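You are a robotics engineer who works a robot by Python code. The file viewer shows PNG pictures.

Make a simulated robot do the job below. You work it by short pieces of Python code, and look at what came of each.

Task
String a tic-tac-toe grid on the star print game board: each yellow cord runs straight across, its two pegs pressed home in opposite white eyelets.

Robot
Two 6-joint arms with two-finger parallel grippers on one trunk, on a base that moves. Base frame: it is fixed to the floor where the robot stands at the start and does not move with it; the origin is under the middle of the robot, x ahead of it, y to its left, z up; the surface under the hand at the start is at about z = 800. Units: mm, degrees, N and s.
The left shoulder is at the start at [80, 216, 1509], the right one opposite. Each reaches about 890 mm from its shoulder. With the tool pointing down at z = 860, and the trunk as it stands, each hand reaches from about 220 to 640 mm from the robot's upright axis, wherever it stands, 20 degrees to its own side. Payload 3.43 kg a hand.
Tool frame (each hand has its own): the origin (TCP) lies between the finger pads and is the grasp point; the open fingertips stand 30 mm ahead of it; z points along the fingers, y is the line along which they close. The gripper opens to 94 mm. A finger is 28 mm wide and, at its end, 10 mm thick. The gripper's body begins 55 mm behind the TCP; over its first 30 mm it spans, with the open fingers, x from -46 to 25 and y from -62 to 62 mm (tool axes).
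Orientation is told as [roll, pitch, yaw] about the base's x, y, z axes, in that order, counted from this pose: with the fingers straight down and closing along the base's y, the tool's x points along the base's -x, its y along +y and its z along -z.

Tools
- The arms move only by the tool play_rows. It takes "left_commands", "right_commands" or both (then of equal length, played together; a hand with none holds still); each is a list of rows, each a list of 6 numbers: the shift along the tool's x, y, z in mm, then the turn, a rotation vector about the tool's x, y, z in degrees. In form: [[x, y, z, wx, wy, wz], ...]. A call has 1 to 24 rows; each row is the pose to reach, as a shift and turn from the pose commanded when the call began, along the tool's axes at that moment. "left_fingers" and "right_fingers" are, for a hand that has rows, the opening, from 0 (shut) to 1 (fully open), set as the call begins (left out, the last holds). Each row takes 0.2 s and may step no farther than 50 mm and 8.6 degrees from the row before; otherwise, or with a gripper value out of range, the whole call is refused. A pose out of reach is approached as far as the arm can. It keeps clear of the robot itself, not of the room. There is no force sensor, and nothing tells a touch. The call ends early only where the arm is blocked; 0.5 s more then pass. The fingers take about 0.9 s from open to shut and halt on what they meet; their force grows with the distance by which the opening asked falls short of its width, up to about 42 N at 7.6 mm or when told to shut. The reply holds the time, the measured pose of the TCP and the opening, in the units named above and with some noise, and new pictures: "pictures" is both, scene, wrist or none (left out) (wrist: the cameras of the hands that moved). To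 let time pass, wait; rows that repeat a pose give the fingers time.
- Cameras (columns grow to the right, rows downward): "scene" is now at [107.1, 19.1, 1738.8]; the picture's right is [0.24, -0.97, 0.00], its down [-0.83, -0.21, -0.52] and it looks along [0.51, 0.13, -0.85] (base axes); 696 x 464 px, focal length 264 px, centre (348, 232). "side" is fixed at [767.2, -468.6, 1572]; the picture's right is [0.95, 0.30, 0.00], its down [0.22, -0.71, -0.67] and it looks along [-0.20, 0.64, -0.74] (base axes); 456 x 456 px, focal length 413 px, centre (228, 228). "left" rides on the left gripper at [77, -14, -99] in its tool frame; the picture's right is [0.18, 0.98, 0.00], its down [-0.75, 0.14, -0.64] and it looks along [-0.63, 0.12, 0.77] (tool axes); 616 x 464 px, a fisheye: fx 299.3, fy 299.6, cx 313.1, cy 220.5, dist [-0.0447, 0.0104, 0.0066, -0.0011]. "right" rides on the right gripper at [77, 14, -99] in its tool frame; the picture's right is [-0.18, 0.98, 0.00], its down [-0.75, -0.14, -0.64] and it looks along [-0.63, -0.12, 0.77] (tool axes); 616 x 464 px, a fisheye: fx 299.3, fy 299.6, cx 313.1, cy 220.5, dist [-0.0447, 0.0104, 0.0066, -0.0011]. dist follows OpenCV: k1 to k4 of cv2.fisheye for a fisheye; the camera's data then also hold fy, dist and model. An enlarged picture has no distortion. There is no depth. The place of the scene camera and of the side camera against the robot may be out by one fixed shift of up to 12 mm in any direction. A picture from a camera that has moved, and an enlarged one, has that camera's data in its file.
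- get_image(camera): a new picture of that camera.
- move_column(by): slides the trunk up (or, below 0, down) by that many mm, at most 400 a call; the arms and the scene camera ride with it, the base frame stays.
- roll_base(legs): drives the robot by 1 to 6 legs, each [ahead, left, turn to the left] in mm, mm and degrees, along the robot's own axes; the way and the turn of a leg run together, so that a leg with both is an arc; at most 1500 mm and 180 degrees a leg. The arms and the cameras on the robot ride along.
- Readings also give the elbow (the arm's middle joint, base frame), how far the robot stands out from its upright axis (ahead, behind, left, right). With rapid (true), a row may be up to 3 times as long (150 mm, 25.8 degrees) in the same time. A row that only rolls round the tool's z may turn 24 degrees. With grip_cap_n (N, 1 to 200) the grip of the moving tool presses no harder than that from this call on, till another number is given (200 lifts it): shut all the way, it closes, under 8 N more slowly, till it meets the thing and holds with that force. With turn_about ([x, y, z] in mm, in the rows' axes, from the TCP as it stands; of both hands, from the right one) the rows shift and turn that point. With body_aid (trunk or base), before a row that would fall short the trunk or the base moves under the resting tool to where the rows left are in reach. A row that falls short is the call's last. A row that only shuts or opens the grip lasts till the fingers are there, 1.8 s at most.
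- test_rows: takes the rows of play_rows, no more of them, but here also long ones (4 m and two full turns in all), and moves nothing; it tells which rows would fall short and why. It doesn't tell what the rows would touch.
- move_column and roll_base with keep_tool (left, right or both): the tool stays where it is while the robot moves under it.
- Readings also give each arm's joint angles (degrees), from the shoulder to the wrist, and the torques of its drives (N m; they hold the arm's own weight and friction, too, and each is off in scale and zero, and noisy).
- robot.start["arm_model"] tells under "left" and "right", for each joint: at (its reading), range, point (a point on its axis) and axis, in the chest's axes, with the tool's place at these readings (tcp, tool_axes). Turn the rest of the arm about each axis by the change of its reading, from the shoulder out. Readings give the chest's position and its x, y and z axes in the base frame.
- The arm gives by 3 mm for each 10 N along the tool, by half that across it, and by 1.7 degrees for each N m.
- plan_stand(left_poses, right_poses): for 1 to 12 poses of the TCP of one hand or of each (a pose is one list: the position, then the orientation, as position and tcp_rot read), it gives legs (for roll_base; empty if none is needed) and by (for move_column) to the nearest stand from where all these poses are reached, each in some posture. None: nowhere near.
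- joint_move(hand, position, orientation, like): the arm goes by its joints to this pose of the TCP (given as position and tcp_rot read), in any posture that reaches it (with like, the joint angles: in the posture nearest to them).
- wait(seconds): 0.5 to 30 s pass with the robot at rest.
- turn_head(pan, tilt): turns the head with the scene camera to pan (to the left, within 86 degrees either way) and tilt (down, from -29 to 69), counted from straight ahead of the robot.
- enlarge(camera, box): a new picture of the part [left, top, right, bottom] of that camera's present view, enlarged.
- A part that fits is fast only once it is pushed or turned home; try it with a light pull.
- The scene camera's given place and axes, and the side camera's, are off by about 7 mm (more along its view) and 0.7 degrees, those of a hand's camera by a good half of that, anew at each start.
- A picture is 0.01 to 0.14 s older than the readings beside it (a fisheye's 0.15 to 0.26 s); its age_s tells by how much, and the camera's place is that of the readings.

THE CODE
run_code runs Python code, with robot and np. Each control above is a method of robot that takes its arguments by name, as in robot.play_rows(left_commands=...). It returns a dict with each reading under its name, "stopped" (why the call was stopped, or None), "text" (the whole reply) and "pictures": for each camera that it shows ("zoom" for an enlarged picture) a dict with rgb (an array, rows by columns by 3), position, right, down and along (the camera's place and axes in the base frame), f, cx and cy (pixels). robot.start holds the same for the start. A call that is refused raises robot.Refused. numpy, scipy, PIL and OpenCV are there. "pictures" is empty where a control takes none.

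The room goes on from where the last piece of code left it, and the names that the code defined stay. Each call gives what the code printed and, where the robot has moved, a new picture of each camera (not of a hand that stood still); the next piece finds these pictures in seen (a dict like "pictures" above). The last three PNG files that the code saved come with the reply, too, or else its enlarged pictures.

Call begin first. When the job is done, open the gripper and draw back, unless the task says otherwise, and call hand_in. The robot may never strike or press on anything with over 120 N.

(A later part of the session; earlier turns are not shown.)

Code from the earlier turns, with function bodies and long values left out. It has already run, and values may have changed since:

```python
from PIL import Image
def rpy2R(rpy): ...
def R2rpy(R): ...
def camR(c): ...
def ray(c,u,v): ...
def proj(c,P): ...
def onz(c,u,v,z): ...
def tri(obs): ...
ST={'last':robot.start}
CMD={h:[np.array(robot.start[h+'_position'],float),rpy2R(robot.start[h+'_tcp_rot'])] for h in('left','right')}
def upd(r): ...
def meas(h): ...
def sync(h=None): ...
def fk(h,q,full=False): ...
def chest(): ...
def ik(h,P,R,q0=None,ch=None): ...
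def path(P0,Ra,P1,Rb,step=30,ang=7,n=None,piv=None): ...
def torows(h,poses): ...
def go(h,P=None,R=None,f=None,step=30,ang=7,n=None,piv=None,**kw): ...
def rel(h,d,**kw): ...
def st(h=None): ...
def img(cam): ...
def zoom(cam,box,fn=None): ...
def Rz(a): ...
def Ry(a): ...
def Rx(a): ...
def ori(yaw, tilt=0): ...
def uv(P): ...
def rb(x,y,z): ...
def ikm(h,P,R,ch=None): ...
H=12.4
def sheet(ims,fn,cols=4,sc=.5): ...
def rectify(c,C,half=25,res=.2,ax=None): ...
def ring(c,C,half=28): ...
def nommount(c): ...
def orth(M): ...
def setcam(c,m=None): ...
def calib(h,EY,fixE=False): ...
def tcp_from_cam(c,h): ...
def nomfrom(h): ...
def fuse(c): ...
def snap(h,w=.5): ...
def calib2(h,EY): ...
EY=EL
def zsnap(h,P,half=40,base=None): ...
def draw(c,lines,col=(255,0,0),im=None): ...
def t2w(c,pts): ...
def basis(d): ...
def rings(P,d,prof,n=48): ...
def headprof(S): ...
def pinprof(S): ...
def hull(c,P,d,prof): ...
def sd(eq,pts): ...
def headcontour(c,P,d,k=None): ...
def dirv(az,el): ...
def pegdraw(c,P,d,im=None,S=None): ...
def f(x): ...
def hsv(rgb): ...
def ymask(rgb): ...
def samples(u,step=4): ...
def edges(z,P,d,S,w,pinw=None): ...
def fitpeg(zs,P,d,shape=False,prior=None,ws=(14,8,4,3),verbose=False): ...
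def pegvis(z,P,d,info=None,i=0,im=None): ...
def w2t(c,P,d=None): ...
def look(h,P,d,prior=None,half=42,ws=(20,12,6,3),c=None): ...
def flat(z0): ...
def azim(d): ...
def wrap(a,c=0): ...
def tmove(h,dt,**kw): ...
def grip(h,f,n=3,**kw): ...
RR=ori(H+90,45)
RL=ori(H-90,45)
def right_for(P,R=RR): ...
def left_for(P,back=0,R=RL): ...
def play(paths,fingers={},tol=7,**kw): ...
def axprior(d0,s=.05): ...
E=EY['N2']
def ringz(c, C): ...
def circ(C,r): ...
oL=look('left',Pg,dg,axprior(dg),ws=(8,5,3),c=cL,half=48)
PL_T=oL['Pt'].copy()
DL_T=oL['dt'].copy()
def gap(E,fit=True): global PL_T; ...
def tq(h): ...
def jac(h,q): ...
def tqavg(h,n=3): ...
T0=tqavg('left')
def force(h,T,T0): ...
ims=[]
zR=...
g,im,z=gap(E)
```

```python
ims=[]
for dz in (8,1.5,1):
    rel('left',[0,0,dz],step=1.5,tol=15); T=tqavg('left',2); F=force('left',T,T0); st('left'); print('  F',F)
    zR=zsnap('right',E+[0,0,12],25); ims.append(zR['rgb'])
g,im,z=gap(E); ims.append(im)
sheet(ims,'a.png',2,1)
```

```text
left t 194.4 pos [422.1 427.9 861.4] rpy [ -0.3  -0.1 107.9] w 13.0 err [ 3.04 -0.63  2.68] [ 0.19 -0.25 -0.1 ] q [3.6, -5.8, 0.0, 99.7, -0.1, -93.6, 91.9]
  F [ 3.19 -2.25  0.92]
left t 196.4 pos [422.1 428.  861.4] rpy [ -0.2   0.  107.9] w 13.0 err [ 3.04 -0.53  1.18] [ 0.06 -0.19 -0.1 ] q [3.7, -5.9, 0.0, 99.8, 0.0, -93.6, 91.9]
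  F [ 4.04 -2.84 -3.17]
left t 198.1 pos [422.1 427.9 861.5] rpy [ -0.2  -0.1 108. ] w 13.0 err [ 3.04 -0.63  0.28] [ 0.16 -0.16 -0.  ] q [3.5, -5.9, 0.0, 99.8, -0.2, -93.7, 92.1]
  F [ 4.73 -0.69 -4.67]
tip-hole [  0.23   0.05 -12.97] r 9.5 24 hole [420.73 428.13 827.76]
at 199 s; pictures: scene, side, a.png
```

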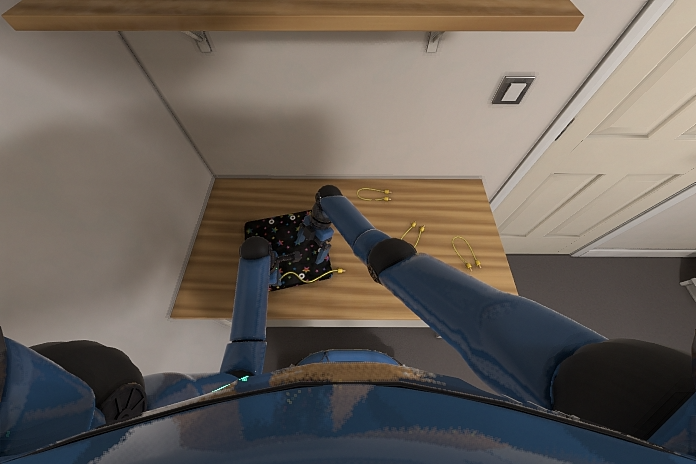

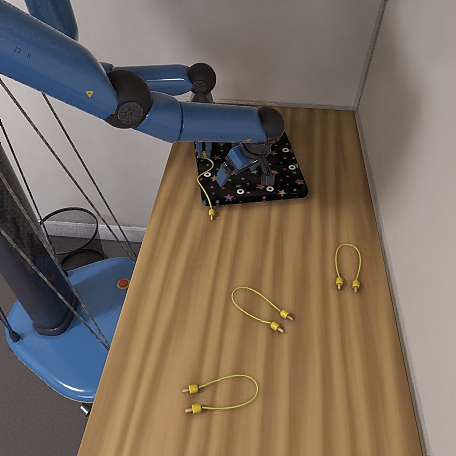

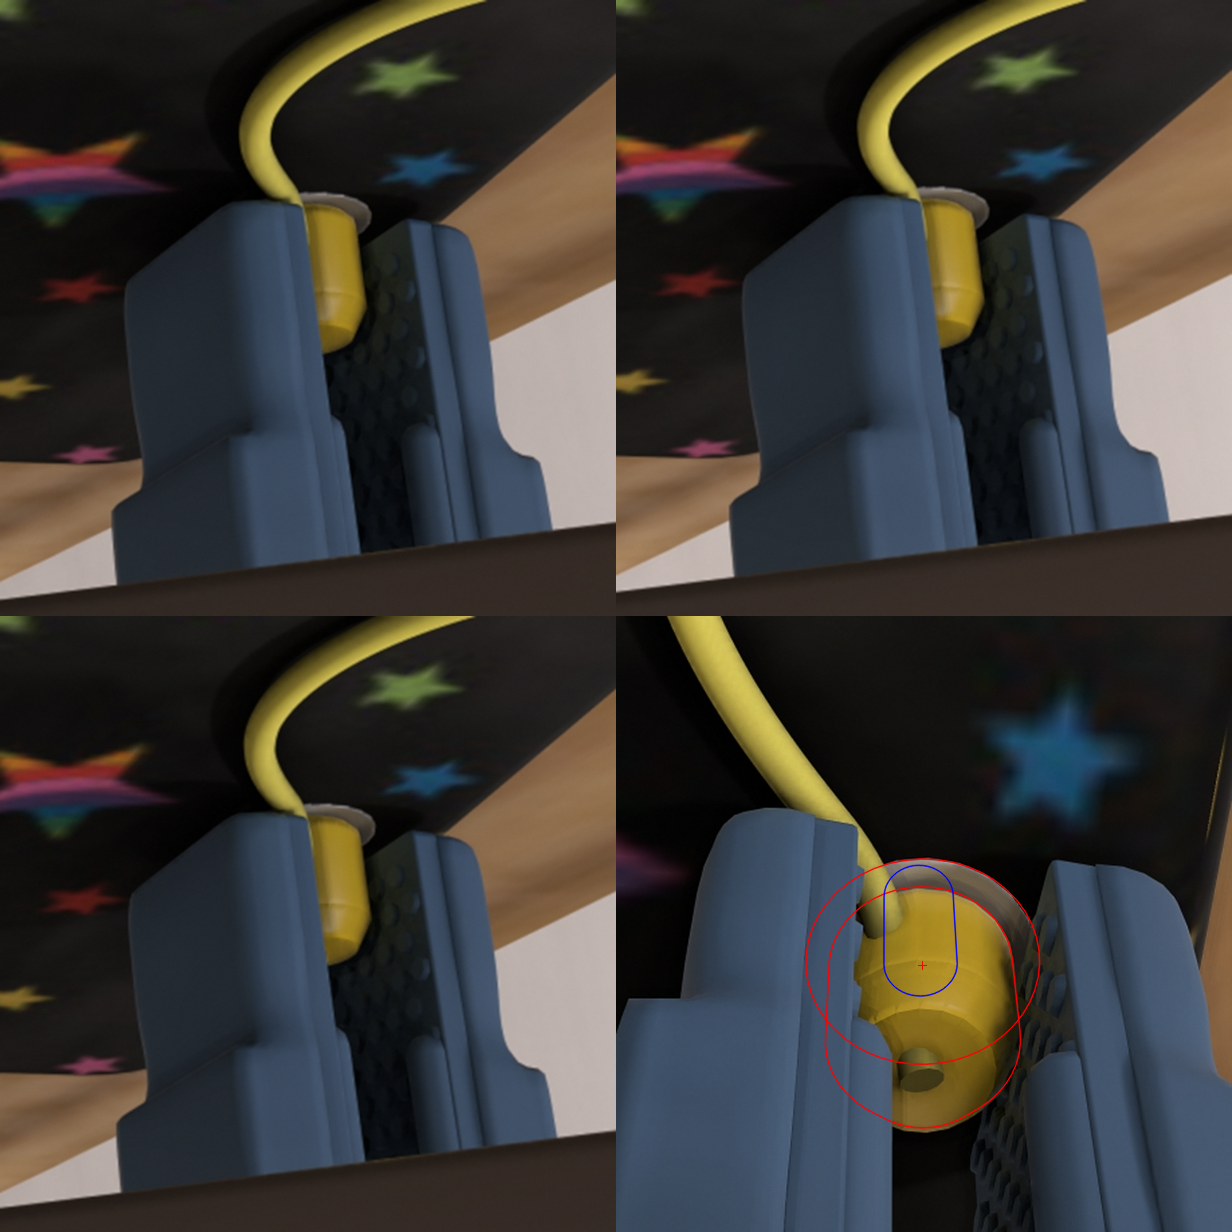

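```python
rel('left',[0,0,-10],step=2,tol=15); st('left')
rel('left',[0,0,7.5],step=2.5,tol=15)
grip('left',26/94,3)
rel('left',[0,0,25],step=8)
grip('left',45/94,2)
def seat(h,E,c=None,half=32):
    o=look(h,E,np.array([0,0,-1.]),axprior(np.array([0,0,-1.]),.1),ws=(10,6,3),half=half,c=c)
    rr=ringz(o['z'],E)
    if rr is not None:
        cam=o['z']['position']; v=o['P']-cam
        print('  ring',rr[0],round(rr[1],2),rr[2],' head-ring',o['P']-rr[0])
        # height of the head if it stands over the ring centre
        t=np.dot(rr[0][:2]-cam[:2],v[:2])/np.dot(v[:2],v[:2]); print('  height if centred',round(cam[2]+v[2]*t-rr[0][2],2))
    return o
oL=seat('left',E); oR=seat('right',E)
sheet([oL['z']['rgb'],oR['z']['rgb'],oL['vis'],oR['vis']],'a.png',2,1)
```

```text
left t 200.2 pos [422.1 427.8 861.4] rpy [ -0.3  -0.2 108. ] w 13.0 err [ 3.04 -0.73 10.18] [ 0.28 -0.22 -0.  ] q [3.5, -5.6, 0.0, 99.3, -0.2, -93.4, 92.1]
left peg world [421.38 427.62 828.26] [-0.  0. -1.] tool [ 1.56 -0.3  57.23] [-0.  0.  1.] [(163, 0)] 0.99
  ring [421.22 427.84 827.76] 9.49 63  head-ring [ 0.16 -0.22  0.5 ]
  height if centred -0.07
right peg world [423.67 426.56 829.84] [ 0. -0. -1.] tool [-110.56    2.01  114.92] [0.45 0.01 0.89] [(84, 0)] 0.81
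  ring [418.76 430.26 827.76] 9.67 79  head-ring [ 4.91 -3.7   2.09]
  height if centred -0.45
at 206 s; pictures: scene, left, side, a.png
```

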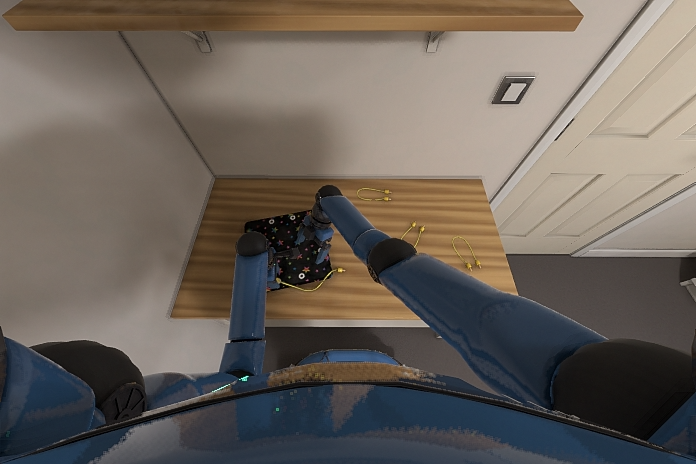

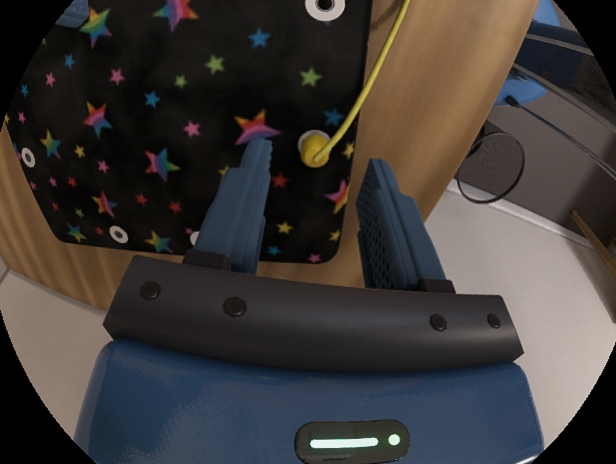

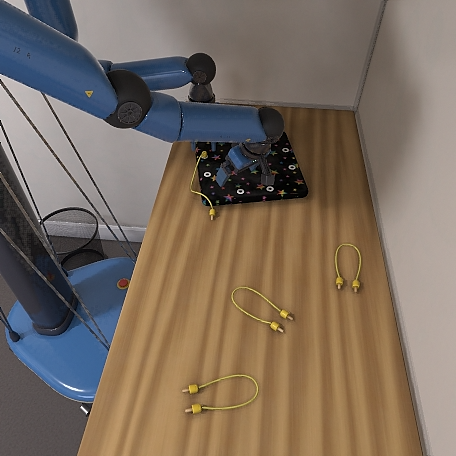

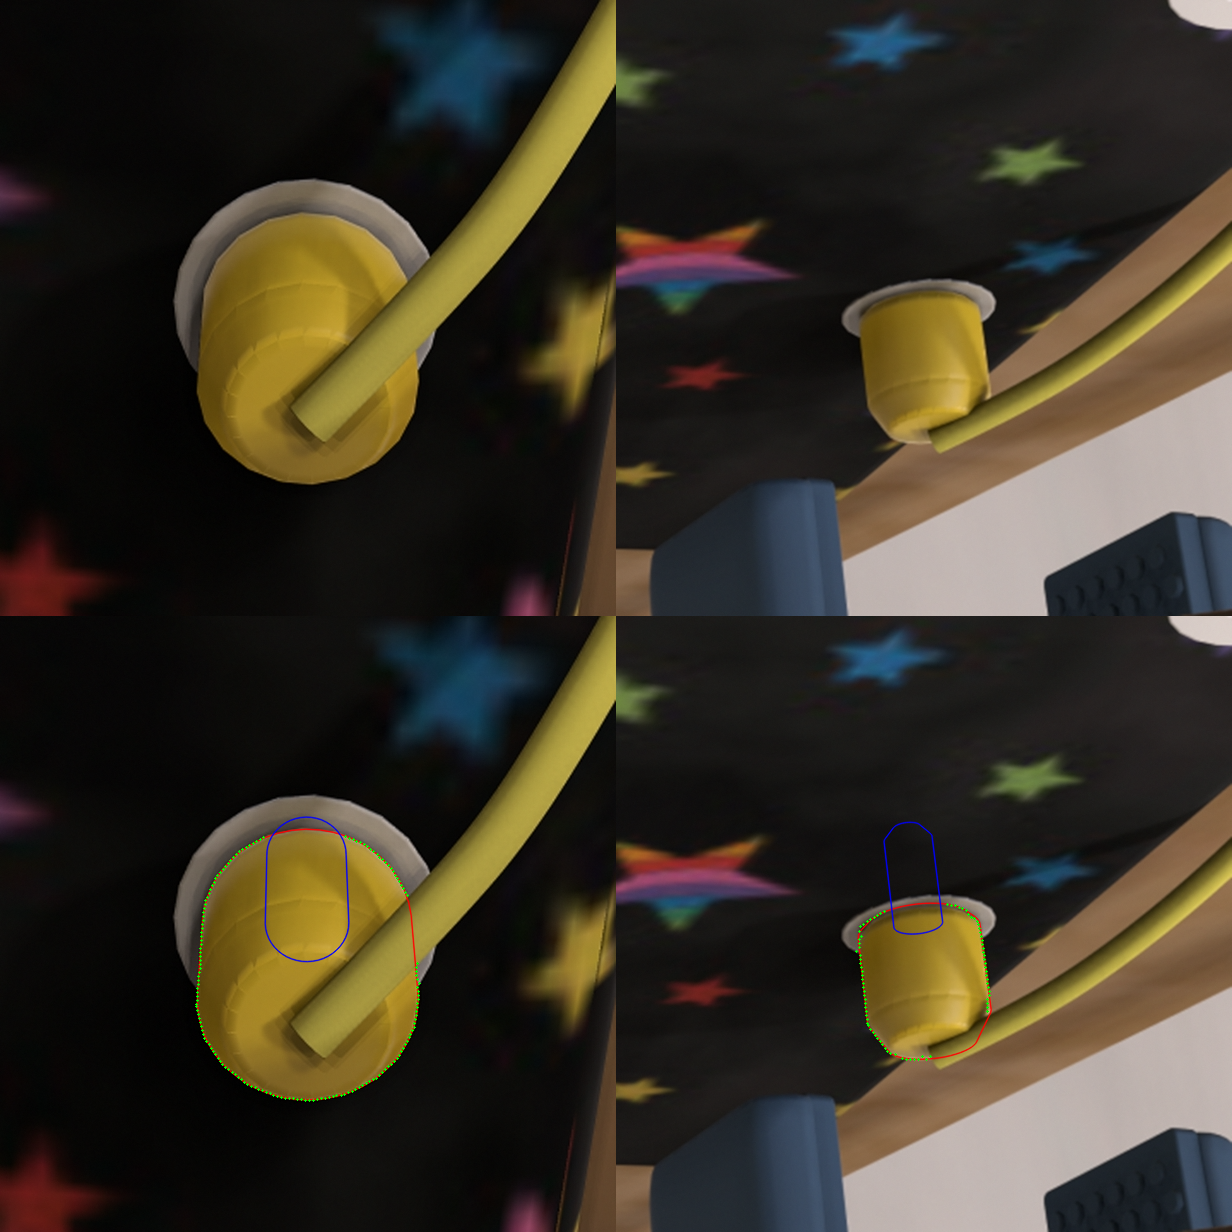

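```python
go('right',[560,230,930],ori(115,5))
rel('left',[20,10,50],step=25)
go('left',[470,450,945],ori(15),ang=8)
go('left',[480,440,960],ori(H-90,25),ang=8)
cs=img('side'); Pg=onz(cs,212,212,808); print(Pg)
go('right',[Pg[0]+5,Pg[1]-15,880],ori(105),f=60/94)
c=snap('right'); z=zsnap('right',Pg,50,c); Image.fromarray(z['rgb']).save('a.png')
```

```text
[501.49 234.91 808.  ]
at 216 s; pictures: scene, right, left, side, a.png
```

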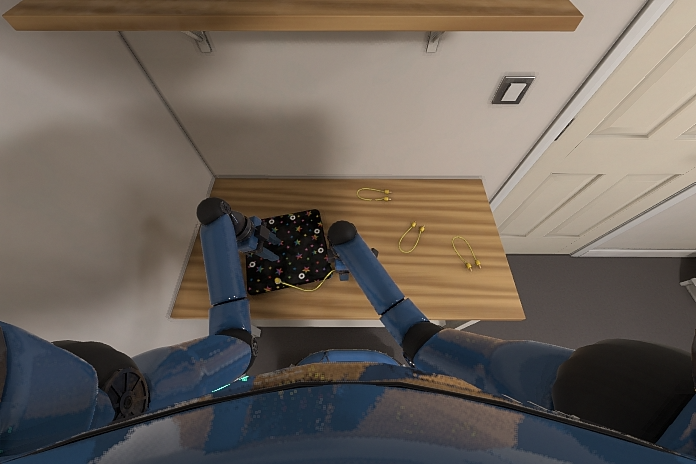

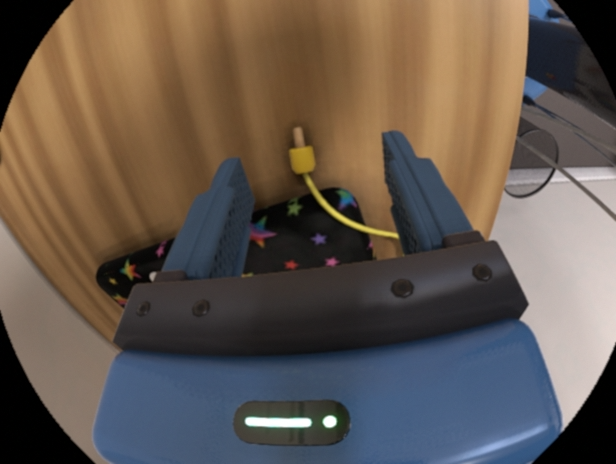

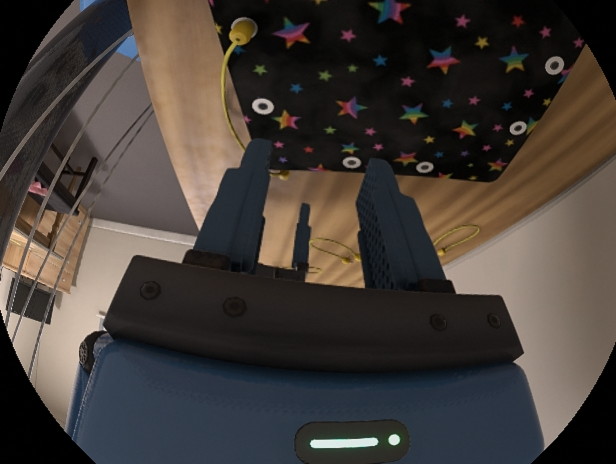

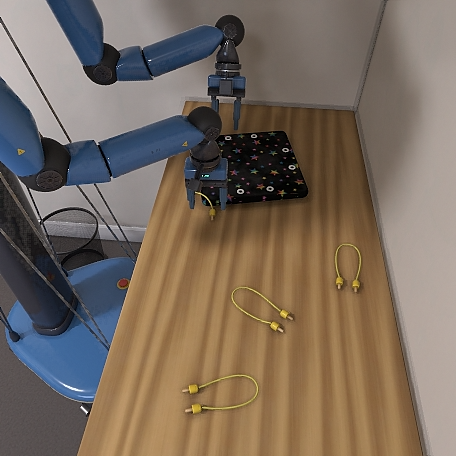

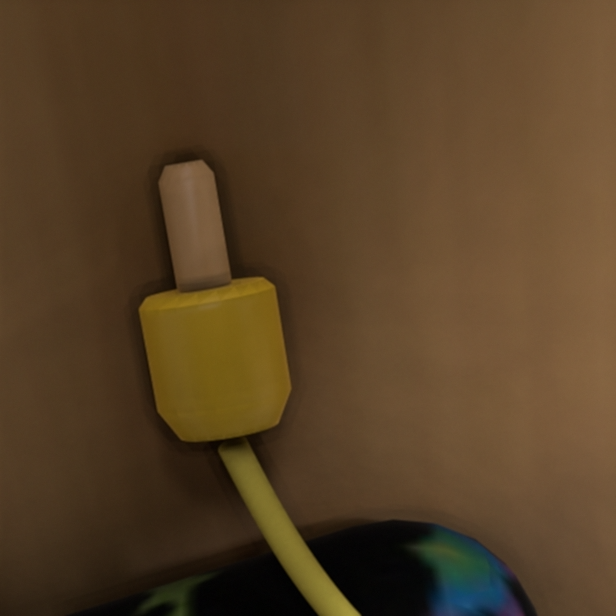

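```python
P0=onz(z,205,285,808); T_=onz(z,187,165,805); d0=(T_-P0)/np.linalg.norm(T_-P0); print(P0,d0)
P1,d1,info=fitpeg([z],P0,d0,ws=(20,12,6,3)); print(P1,d1,info['n'],info['inl'])
go('right',[Pg[0]+5,Pg[1]-10,875],ori(60))
z2=zsnap('right',P1,42)
P2,d2,info=fitpeg([z,z2],P1,d1,ws=(20,12,6,3)); print(P2,d2,np.degrees(np.arcsin(d2[2])),azim(d2),info['n'],info['inl'],info['off'])
sheet([pegvis(z,P2,d2,info,0),pegvis(z2,P2,d2,info,1)],'a.png',2,1)
```

```text
[512.85 230.86 808.  ] [ 0.21 -0.95 -0.24]
[512.81 230.72 808.98] [ 0.24 -0.9  -0.37] [(116, 71)] 1.0
[512.88 230.41 809.12] [ 0.24 -0.9  -0.37] -21.887945988113216 -75.08425231792785 [(116, 71), (137, 82)] 0.97 [[-0.07  0.25 -0.04]
 [ 0.07 -0.25  0.04]]
at 218 s; pictures: scene, right, side, a.png
```

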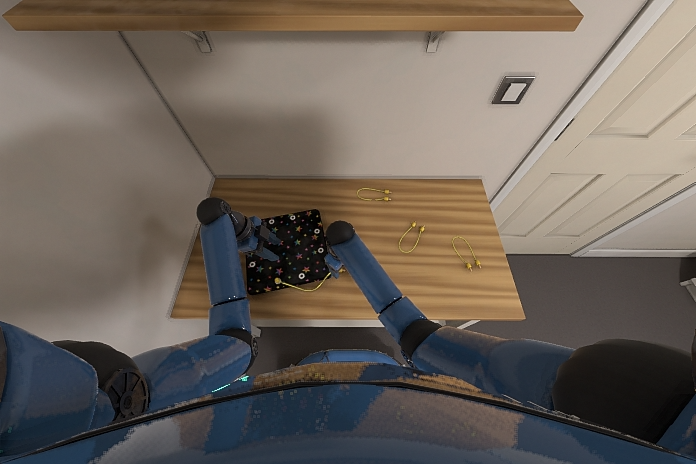

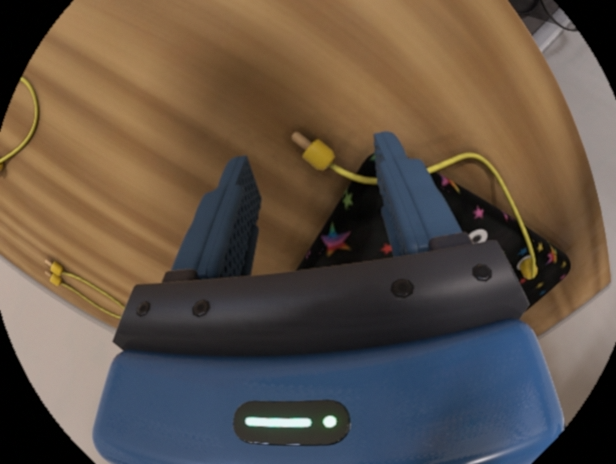

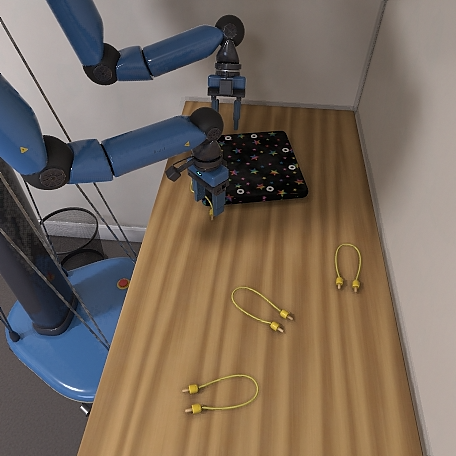

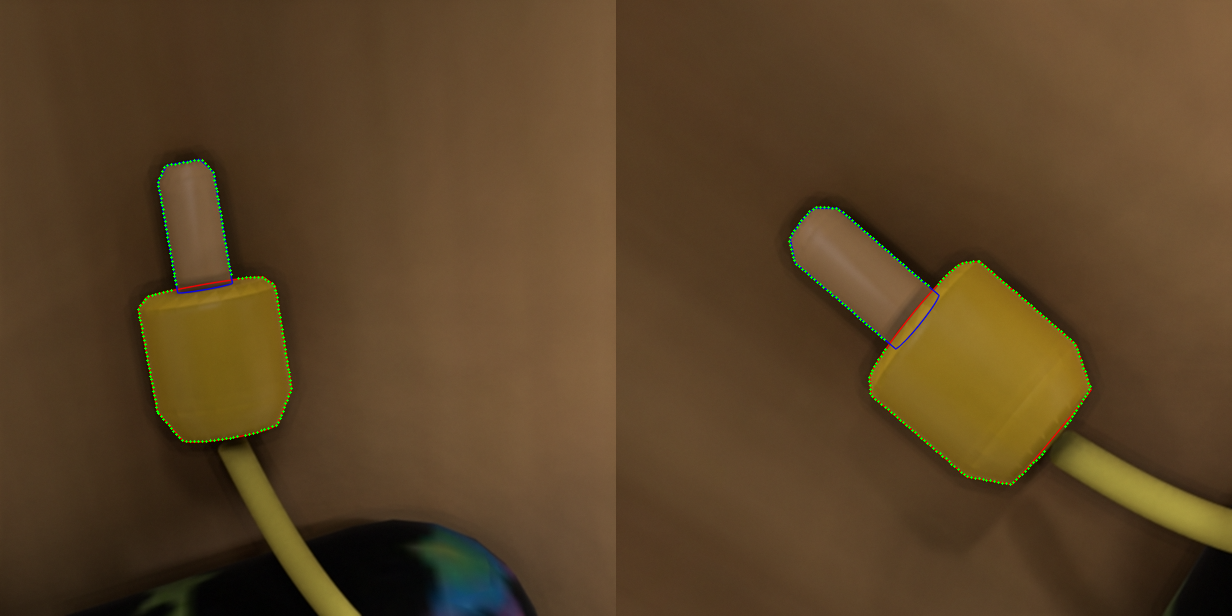

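```python
ZTAB=800.9
def pick_down(P,d,zs=ZTAB,clr=1.4,w=20,center=90):
    phi=np.degrees(np.arcsin(-d[2])); yaw=wrap(azim(d)+180,center); R=ori(yaw)
    tgt=np.array([-14-1.3-5.0*np.sin(np.radians(max(phi,0))),0,30-(P[2]-zs-clr)])
    G=P-R@tgt; print('phi',round(phi,1),'yaw',round(yaw,1),'tgt',tgt)
    pr=lambda PP,dd:[(PP[2]-P[2])/.7*3,(dd[2]-d[2])/.02*3]
    go('right',G+[0,0,42],R,f=(w+10)/94)
    go('right',G+[0,0,22],step=12,f=w/94)
    o=look('right',P,d,pr,ws=(30,20,12,6,3))
    e=o['Pt']-tgt; tmove('right',[e[0],e[1],e[2]-5],step=6)
    o=look('right',o['P'],o['d'],pr,ws=(12,6,3))
    e=o['Pt']-tgt; tmove('right',e,step=3)
    o=look('right',o['P'],o['d'],pr,ws=(12,6,3)); o['tgt']=tgt
    return o
o=pick_down(P2,d2,zs=801.1); Image.fromarray(o['vis']).save('a.png'); st('right')
zoom('side',[180,175,250,245],'b.png');
```

```text
phi 21.9 yaw 104.9 tgt [-17.16   0.    23.38]
right peg world [513.14 229.66 808.81] [ 0.24 -0.9  -0.37] tool [-15.53   1.17  43.81] [ 0.93 -0.    0.37] [(88, 92)] 0.78
right peg world [512.4  228.29 808.75] [ 0.24 -0.9  -0.37] tool [-15.99   0.31  28.87] [ 0.93 -0.    0.37] [(94, 96)] 0.66
right peg world [512.97 229.16 808.72] [ 0.24 -0.9  -0.37] tool [-17.9   -0.7   23.72] [ 0.93 -0.01  0.37] [(98, 95)] 0.63
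right t 224.5 pos [517.3 212.  832.5] rpy [ -0.1   0.  104.9] w 19.8 err [ 0.71  1.27 -1.08] [ 0.03 -0.1  -0.02] q [-30.9, 12.1, 0.0, 73.3, 0.0, -85.2, -61.6]
at 225 s; pictures: scene, right, side, a.png, b.png
```

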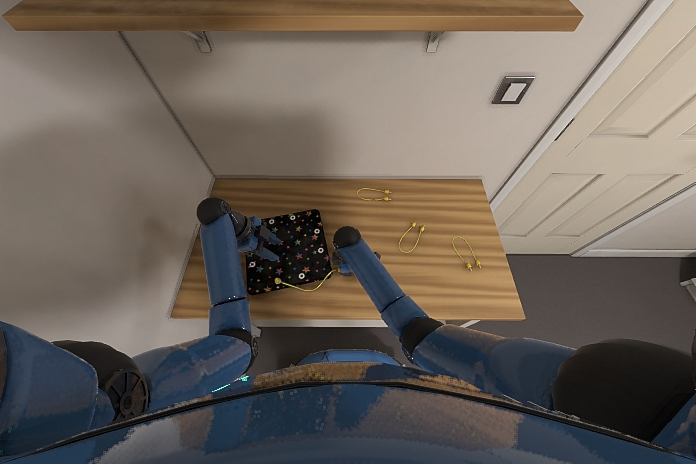

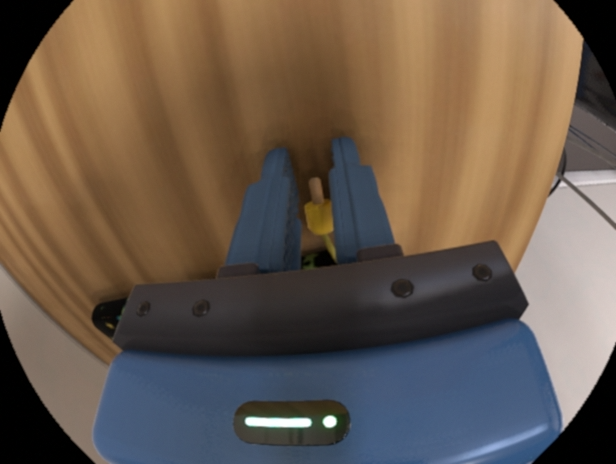

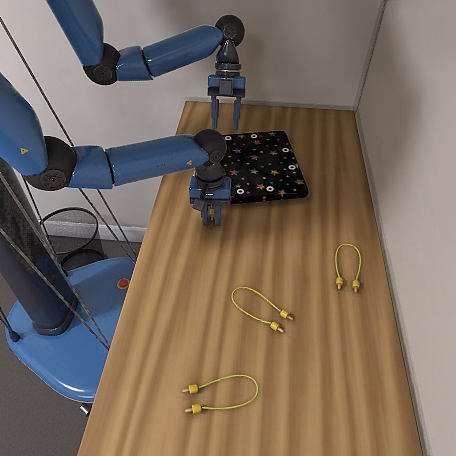

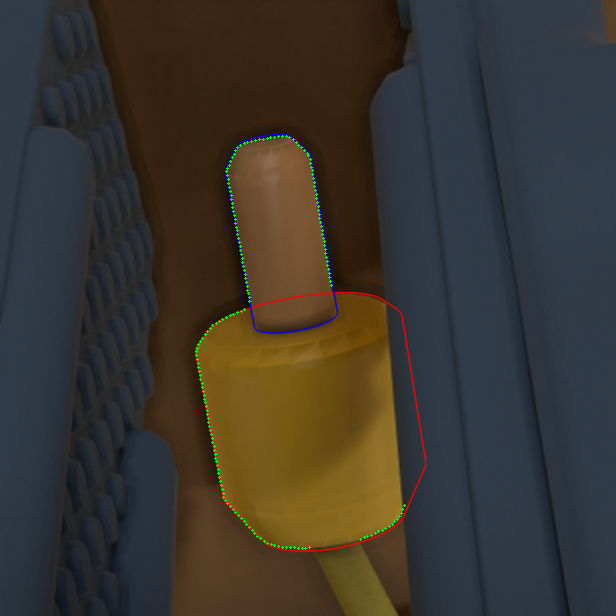

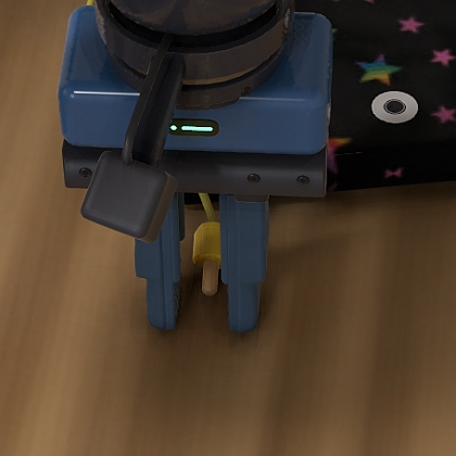

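```python
tmove('right',[-.9,-.5,.5],step=3)
o=look('right',o['P'],o['d'],lambda PP,dd:[(PP[2]-808.7)/.7,(dd[2]+.37)/.02*2],ws=(12,6,3))
grip('right',0,5,grip_cap_n=25); st('right')
PR_T=o['Pt'].copy(); PR_T[1]=0; DR_T=o['dt'].copy(); DR_T[1]=0; DR_T/=np.linalg.norm(DR_T)
rel('right',[0,3,35],step=10); st('right')
def present(HO,yaw=H+90,back=55,xoff=0):
    global RR,RL
    phi=np.degrees(np.arcsin(DR_T[2])); RR=ori(yaw,45-phi); RL=ori(yaw-180,45)
    go('right',HO-RR@PR_T,RR,step=15,ang=5)
    go('left',HO-RL@np.array([xoff,0,33+back]),RL,f=40/94,step=20)
    cR_=snap('right'); Pg=t2w(cR_,PR_T); dg=cR_['tcp'][1]@DR_T; print('expected',Pg,dg)
    o=look('left',Pg,dg,axprior(dg,.15),ws=(30,20,12,6,3)); o['Pg']=Pg; o['dg']=dg
    return o
HO=np.array([495,275,915.])
o=present(HO,back=45,xoff=-5); Image.fromarray(o['vis']).save('a.png'); st()
cs=img('scene'); u=proj(cs,HO); zoom('scene',[u[0]-35,u[1]-25,u[0]+25,u[1]+25],'b.png');
```

```text
right peg world [513.16 230.44 807.4 ] [ 0.24 -0.9  -0.37] tool [-17.83  -0.09  23.99] [0.93 0.   0.37] [(95, 97)] 0.96
right t 227.7 pos [517.7 213.2 831.7] rpy [  0.    0.  104.9] w 4.6 err [ 0.86  1.47 -1.38] [-0.   -0.   -0.02] q [-31.0, 12.4, 0.0, 72.7, 0.0, -85.0, -61.5]
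right t 228.9 pos [517.4 216.2 865.7] rpy [  0.1   0.  104.9] w 4.6 err [ 0.56  1.47 -2.38] [-0.03  0.1  -0.02] q [-31.2, 11.9, 0.0, 79.6, 0.0, -91.4, -61.3]
expected [494.47 275.71 912.84] [ 0.16 -0.69 -0.71]
left peg world [494.45 278.26 913.89] [ 0.16 -0.71 -0.68] tool [ 0.02 -0.92 79.18] [-0.04  0.    1.  ] [(124, 0)] 0.95
left t 233.1 pos [483.8 332.4 969.4] rpy [  0.1 -44.9 -77.6] w 40.5 err [1.4  0.08 2.78] [ 0.11 -0.05  0.07] q [9.0, 1.5, 0.0, 100.4, 46.0, -104.8, -87.8]
right t 233.1 pos [499.8 250.5 927.7] rpy [ -0.4 -23.4 102.6] w 4.6 err [-0.76  0.77 -2.27] [ 0.17 -0.34  0.04] q [-26.6, 7.0, 0.0, 94.0, 20.6, -89.8, -61.5]
at 233 s; pictures: scene, right, left, side, a.png, b.png
```

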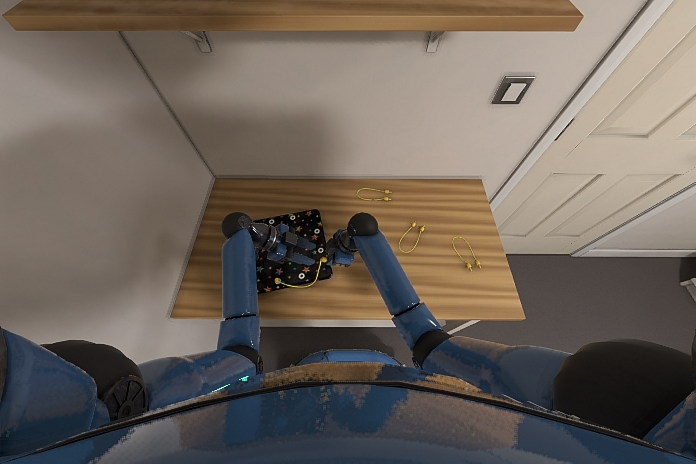

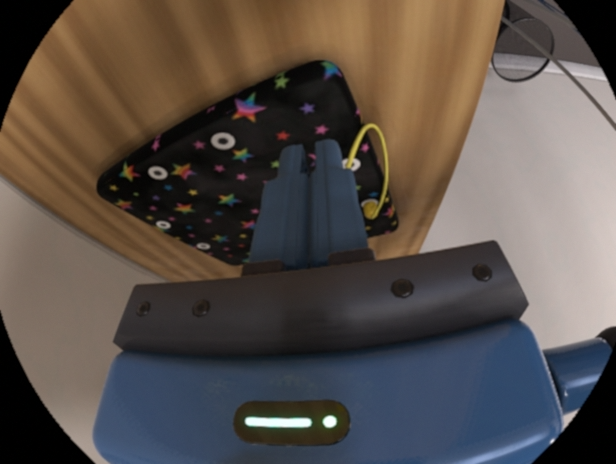

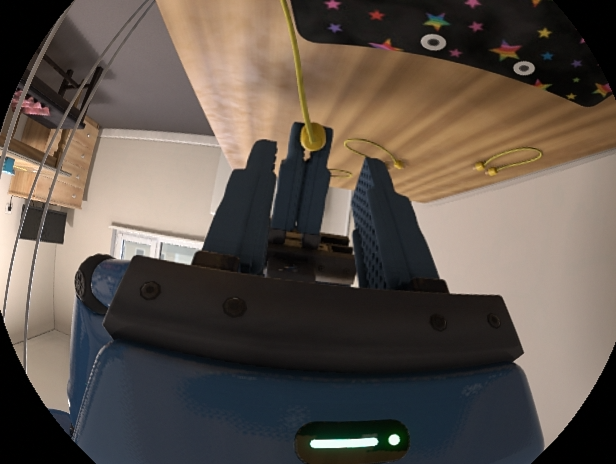

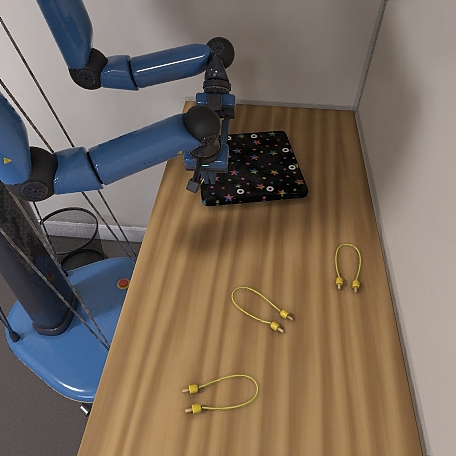

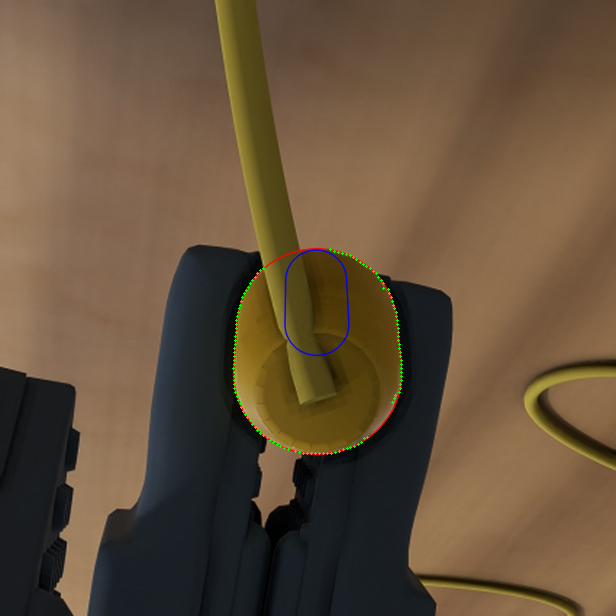

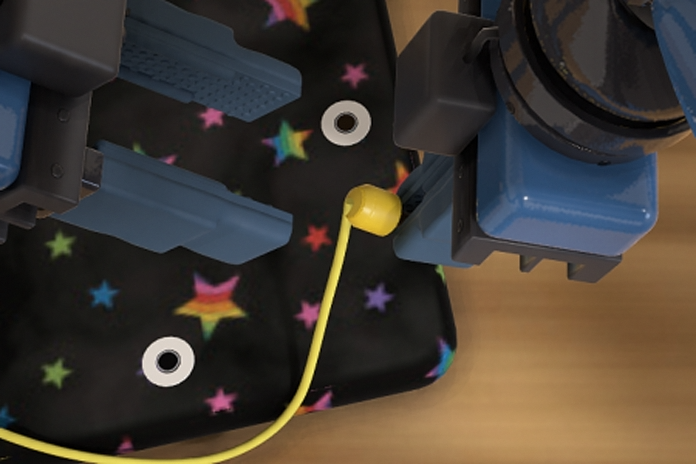

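```python
def approach(o,LT):
    dg=o['dg']; LT=np.array(LT,float)
    e=o['Pt']-LT+[-.4,0,.8]
    tmove('left',e-[0,0,12],step=10,f=32/94)
    o=look('left',o['P'],o['d'],axprior(dg,.15),ws=(18,10,6,3))
    e=o['Pt']-LT+[-.2,0,.4]
    tmove('left',e,step=5)
    o=look('left',o['P'],o['d'],axprior(dg,.15),ws=(18,10,6,3)); o['dg']=dg
    return o
def scn(P,fn,hw=18):
    cs=img('scene'); u=proj(cs,P); return zoom('scene',[u[0]-hw*1.3,u[1]-hw,u[0]+hw*1.3,u[1]+hw],fn)
o=approach(o,[-4,0,33]); Image.fromarray(o['vis']).save('a.png'); st(); scn(HO,'b.png');
```

```text
left peg world [494.21 278.95 913.18] [ 0.15 -0.7  -0.69] tool [-4.17  0.08 43.92] [-0.02  0.    1.  ] [(122, 7)] 0.87
left peg world [494.25 277.74 912.95] [ 0.15 -0.7  -0.7 ] tool [-3.64 -0.33 33.11] [-0.02 -0.    1.  ] [(129, 9)] 0.89
left t 236.1 pos [490.3 303.5 933.5] rpy [ -0.1 -44.9 -77.6] w 32.1 err [2.19 1.09 1.93] [ 0.08  0.09 -0.07] q [4.3, 0.7, 0.0, 95.0, 45.1, -97.1, -89.1]
right t 236.1 pos [499.8 250.5 927.7] rpy [ -0.4 -23.4 102.6] w 4.6 err [-0.76  0.77 -2.27] [ 0.17 -0.34  0.04] q [-26.6, 7.0, 0.0, 94.0, 20.6, -89.8, -61.5]
at 236 s; pictures: scene, left, side, a.png, b.png
```

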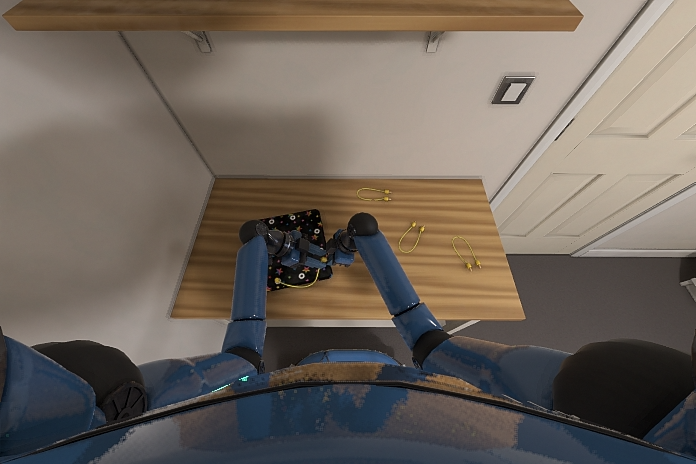

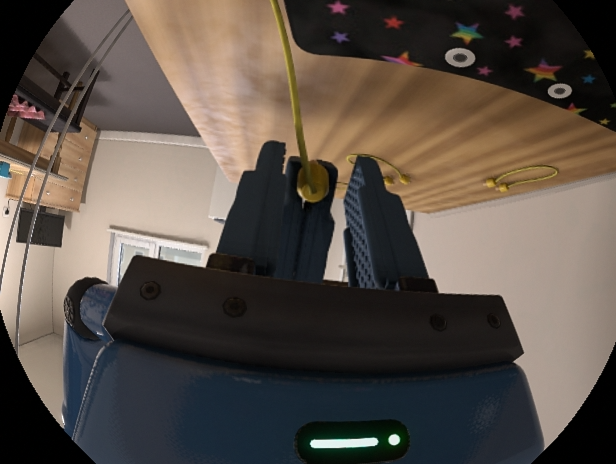

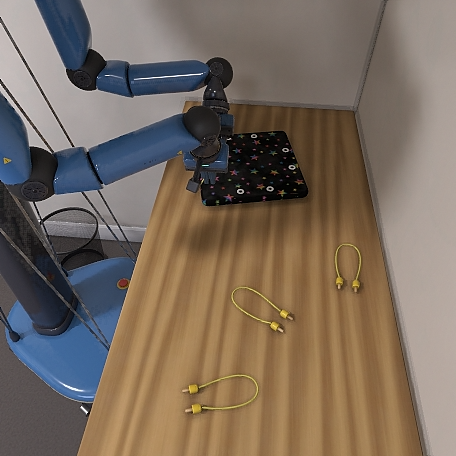

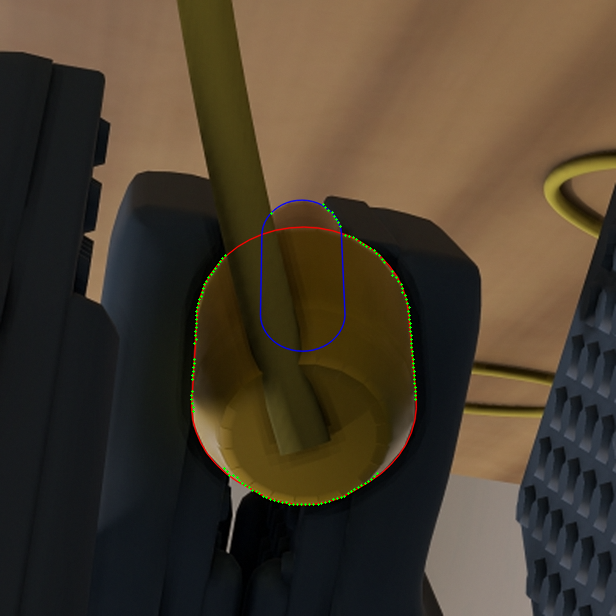

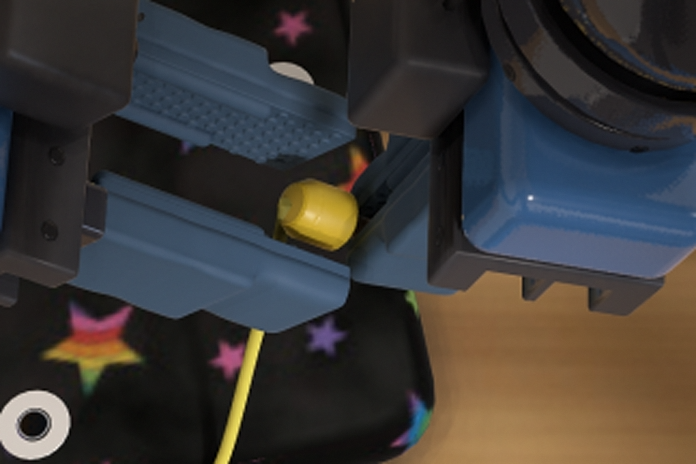

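```python
def takeover(o):
    global PL_T,DL_T
    grip('left',0,5,grip_cap_n=200); print('left width',ST['last']['left_width'])
    grip('right',22/94,3)
    d=CMD['left'][1][:,2]
    go('right',CMD['right'][0]+d*12+CMD['right'][1][:,0]*10-CMD['right'][1][:,2]*12,step=10)
    go('right',CMD['right'][0]+Rz(azim(d))@np.array([75,0,15]),step=25)
    c=snap('left'); Pt=o['Pt'].copy(); Pt[1]=.5; dt=o['dt'].copy(); dt[1]=0; dt/=np.linalg.norm(dt)
    R=c['tcp'][1]
    o2=look('left',t2w(c,Pt),R@dt,lambda P,d:list((d-R@dt)/.03*3)+[(w2t(c,P)[2]-Pt[2])/.5*3],ws=(10,6,3),c=c)
    PL_T=o2['Pt'].copy(); DL_T=o2['dt'].copy(); return o2
o2=takeover(o)
go('right',[560,120,950],ori(110,10),f=1)
A=EY['N2']; B=EY['F2']
def pegpose(P,yaw,tilt=0):
    R=ori(yaw,tilt); return P-R@PL_T,R
def arc(A,az0,az1,r0,r1,z0,z1,n=None):
    n=n or int(abs(az1-az0)/5)+1
    return [pegpose(np.r_[A[:2],0]+dirv(az0+(az1-az0)*s,0)*(r0+(r1-r0)*s)+[0,0,z0+(z1-z0)*s],az0+(az1-az0)*s) for s in np.arange(1,n+1)/n]
az0=azim(HO-A); print(az0)
go('left',*pegpose(np.r_[A[:2],0]+dirv(az0,0)*190+[0,0,890],az0),step=15,ang=5,piv=PL_T)
play({'left':arc(A,az0,azim(B-A),190,215,890,865)})
st('left'); c=snap('left'); z=zsnap('left',t2w(c,PL_T),60,c)
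sheet([o2['vis'],pegdraw(z,t2w(c,PL_T),c['tcp'][1]@DL_T)],'a.png',2,1)
zoom('side',[180,100,320,240],'b.png');
```

```text
left width 13.0
left peg world [495.15 277.54 912.99] [ 0.15 -0.7  -0.7 ] tool [-4.18  0.47 33.12] [-0.02 -0.    1.  ] [(41, 0)] 0.9
-64.26132536170743
left t 249.4 pos [614.1 519.7 899. ] rpy [ 0.2  0.2 25. ] w 13.0 err [2.24 1.67 0.88] [ 0.1   0.27 -0.15] q [7.1, 30.4, 0.0, 57.6, -0.1, -88.2, 5.4]
at 250 s; pictures: scene, right, left, side, a.png, b.png
```

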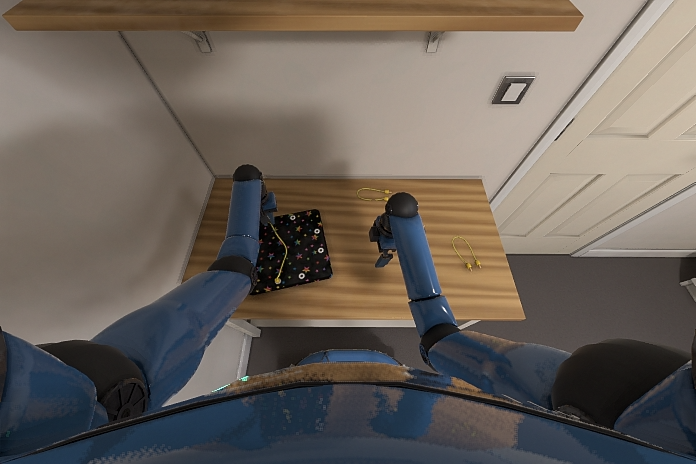

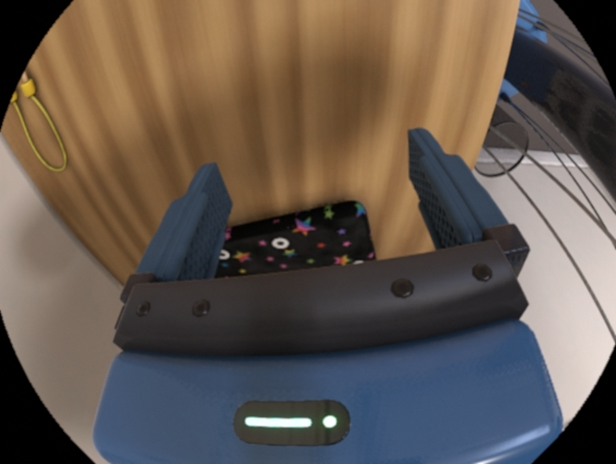

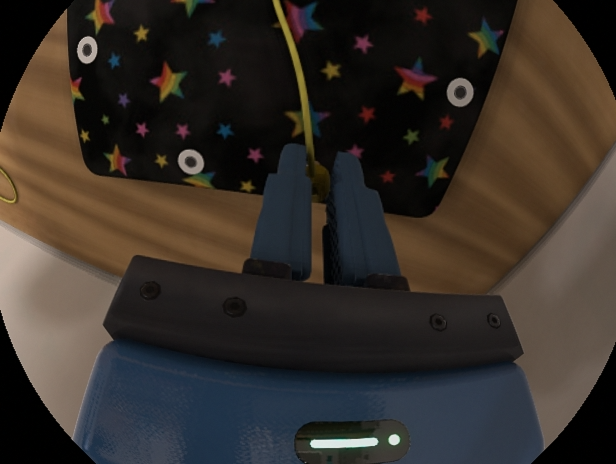

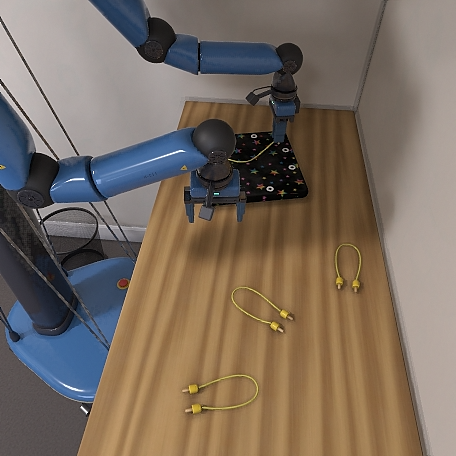

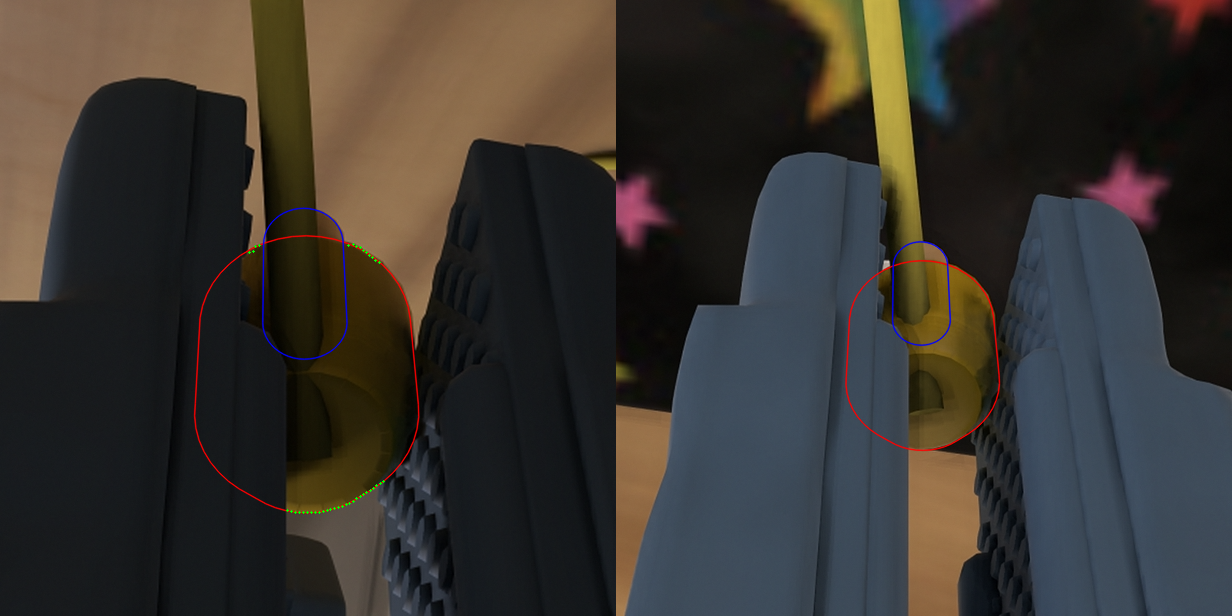

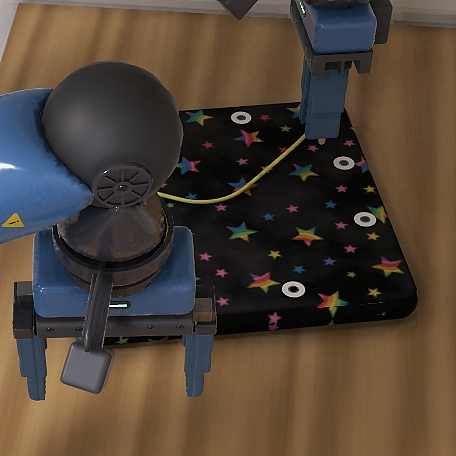

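```python
Pr=B+dirv(-80,0)*170+[0,0,55]; print(ikm('right',Pr,ori(100,30)))
go('right',Pr,ori(100,30),step=25)
u=(B-A)/np.linalg.norm(B-A); yawB=azim(u)
T0=tqavg('left',2)
go('left',*pegpose(B-u*10+[-2,-1.5,13+12],yawB),step=8)
zR=zsnap('right',B+[0,0,15],60); ims=[zR['rgb']]
zoom('side',[180,100,320,240],'b.png')
Image.fromarray(ims[0]).save('a.png'); st()
```

```text
(array([-23.45,  50.6 ,   0.  ,  12.5 ,  33.45, -51.34, -81.98]), 16.339962248068005)
Traceback (most recent call last):
  File "code43", line 3, in <module>
    go('right',Pr,ori(100,30),step=25)
    ~~^^^^^^^^^^^^^^^^^^^^^^^^^^^^^^^^
  File "code3", line 66, in go
    return play({h:path(*CMD[h],P,R,step,ang,n,piv)},{} if f is None else {h:f},**kw)
  File "code26", line 10, in play
    if e>3: raise RuntimeError('out of reach %s %s %s %.1f'%(h,P,q,e))
            ^^^^^^^^^^^^^^^^^^^^^^^^^^^^^^^^^^^^^^^^^^^^^^^^^^^^^^^^^^
RuntimeError: out of reach right [668.42 363.82 882.76] [-23.45  50.6    0.    12.5   33.45 -51.34 -81.98] 16.3
at 250 s; pictures: none, as the robot has not moved
```

```python
Pr=B+dirv(-90,0)*180+[0,0,60]; print(ikm('right',Pr,ori(90,33)))
go('right',Pr,ori(90,33),step=25)
u=(B-A)/np.linalg.norm(B-A); yawB=azim(u)
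T0=tqavg('left',2)
go('left',*pegpose(B-u*10+[-2,-1.5,13+12],yawB),step=8)
zR=zsnap('right',B+[-20,0,15],70); ims=[zR['rgb']]
zoom('side',[180,100,320,240],'b.png')
Image.fromarray(ims[0]).save('a.png'); st()
```

```text
(array([-23.96,  34.88,   0.  ,  41.76,  30.62, -59.47, -65.45]), 2.2754812097879743e-12)
left t 255.2 pos [624.5 523.8 887.6] rpy [ 0.2  0.2 25. ] w 13.0 err [0.24 0.51 1.73] [ 0.1   0.27 -0.15] q [7.2, 34.0, 0.0, 49.2, -0.2, -83.4, 5.3]
right t 255.2 pos [637.8 352.2 884.3] rpy [ -0.1 -33.   90. ] w 93.8 err [-1.1   0.96 -3.46] [ 0.   -0.08 -0.05] q [-24.3, 35.6, 0.0, 39.7, 31.0, -58.1, -66.0]
at 255 s; pictures: scene, right, left, side, b.png, a.png
```

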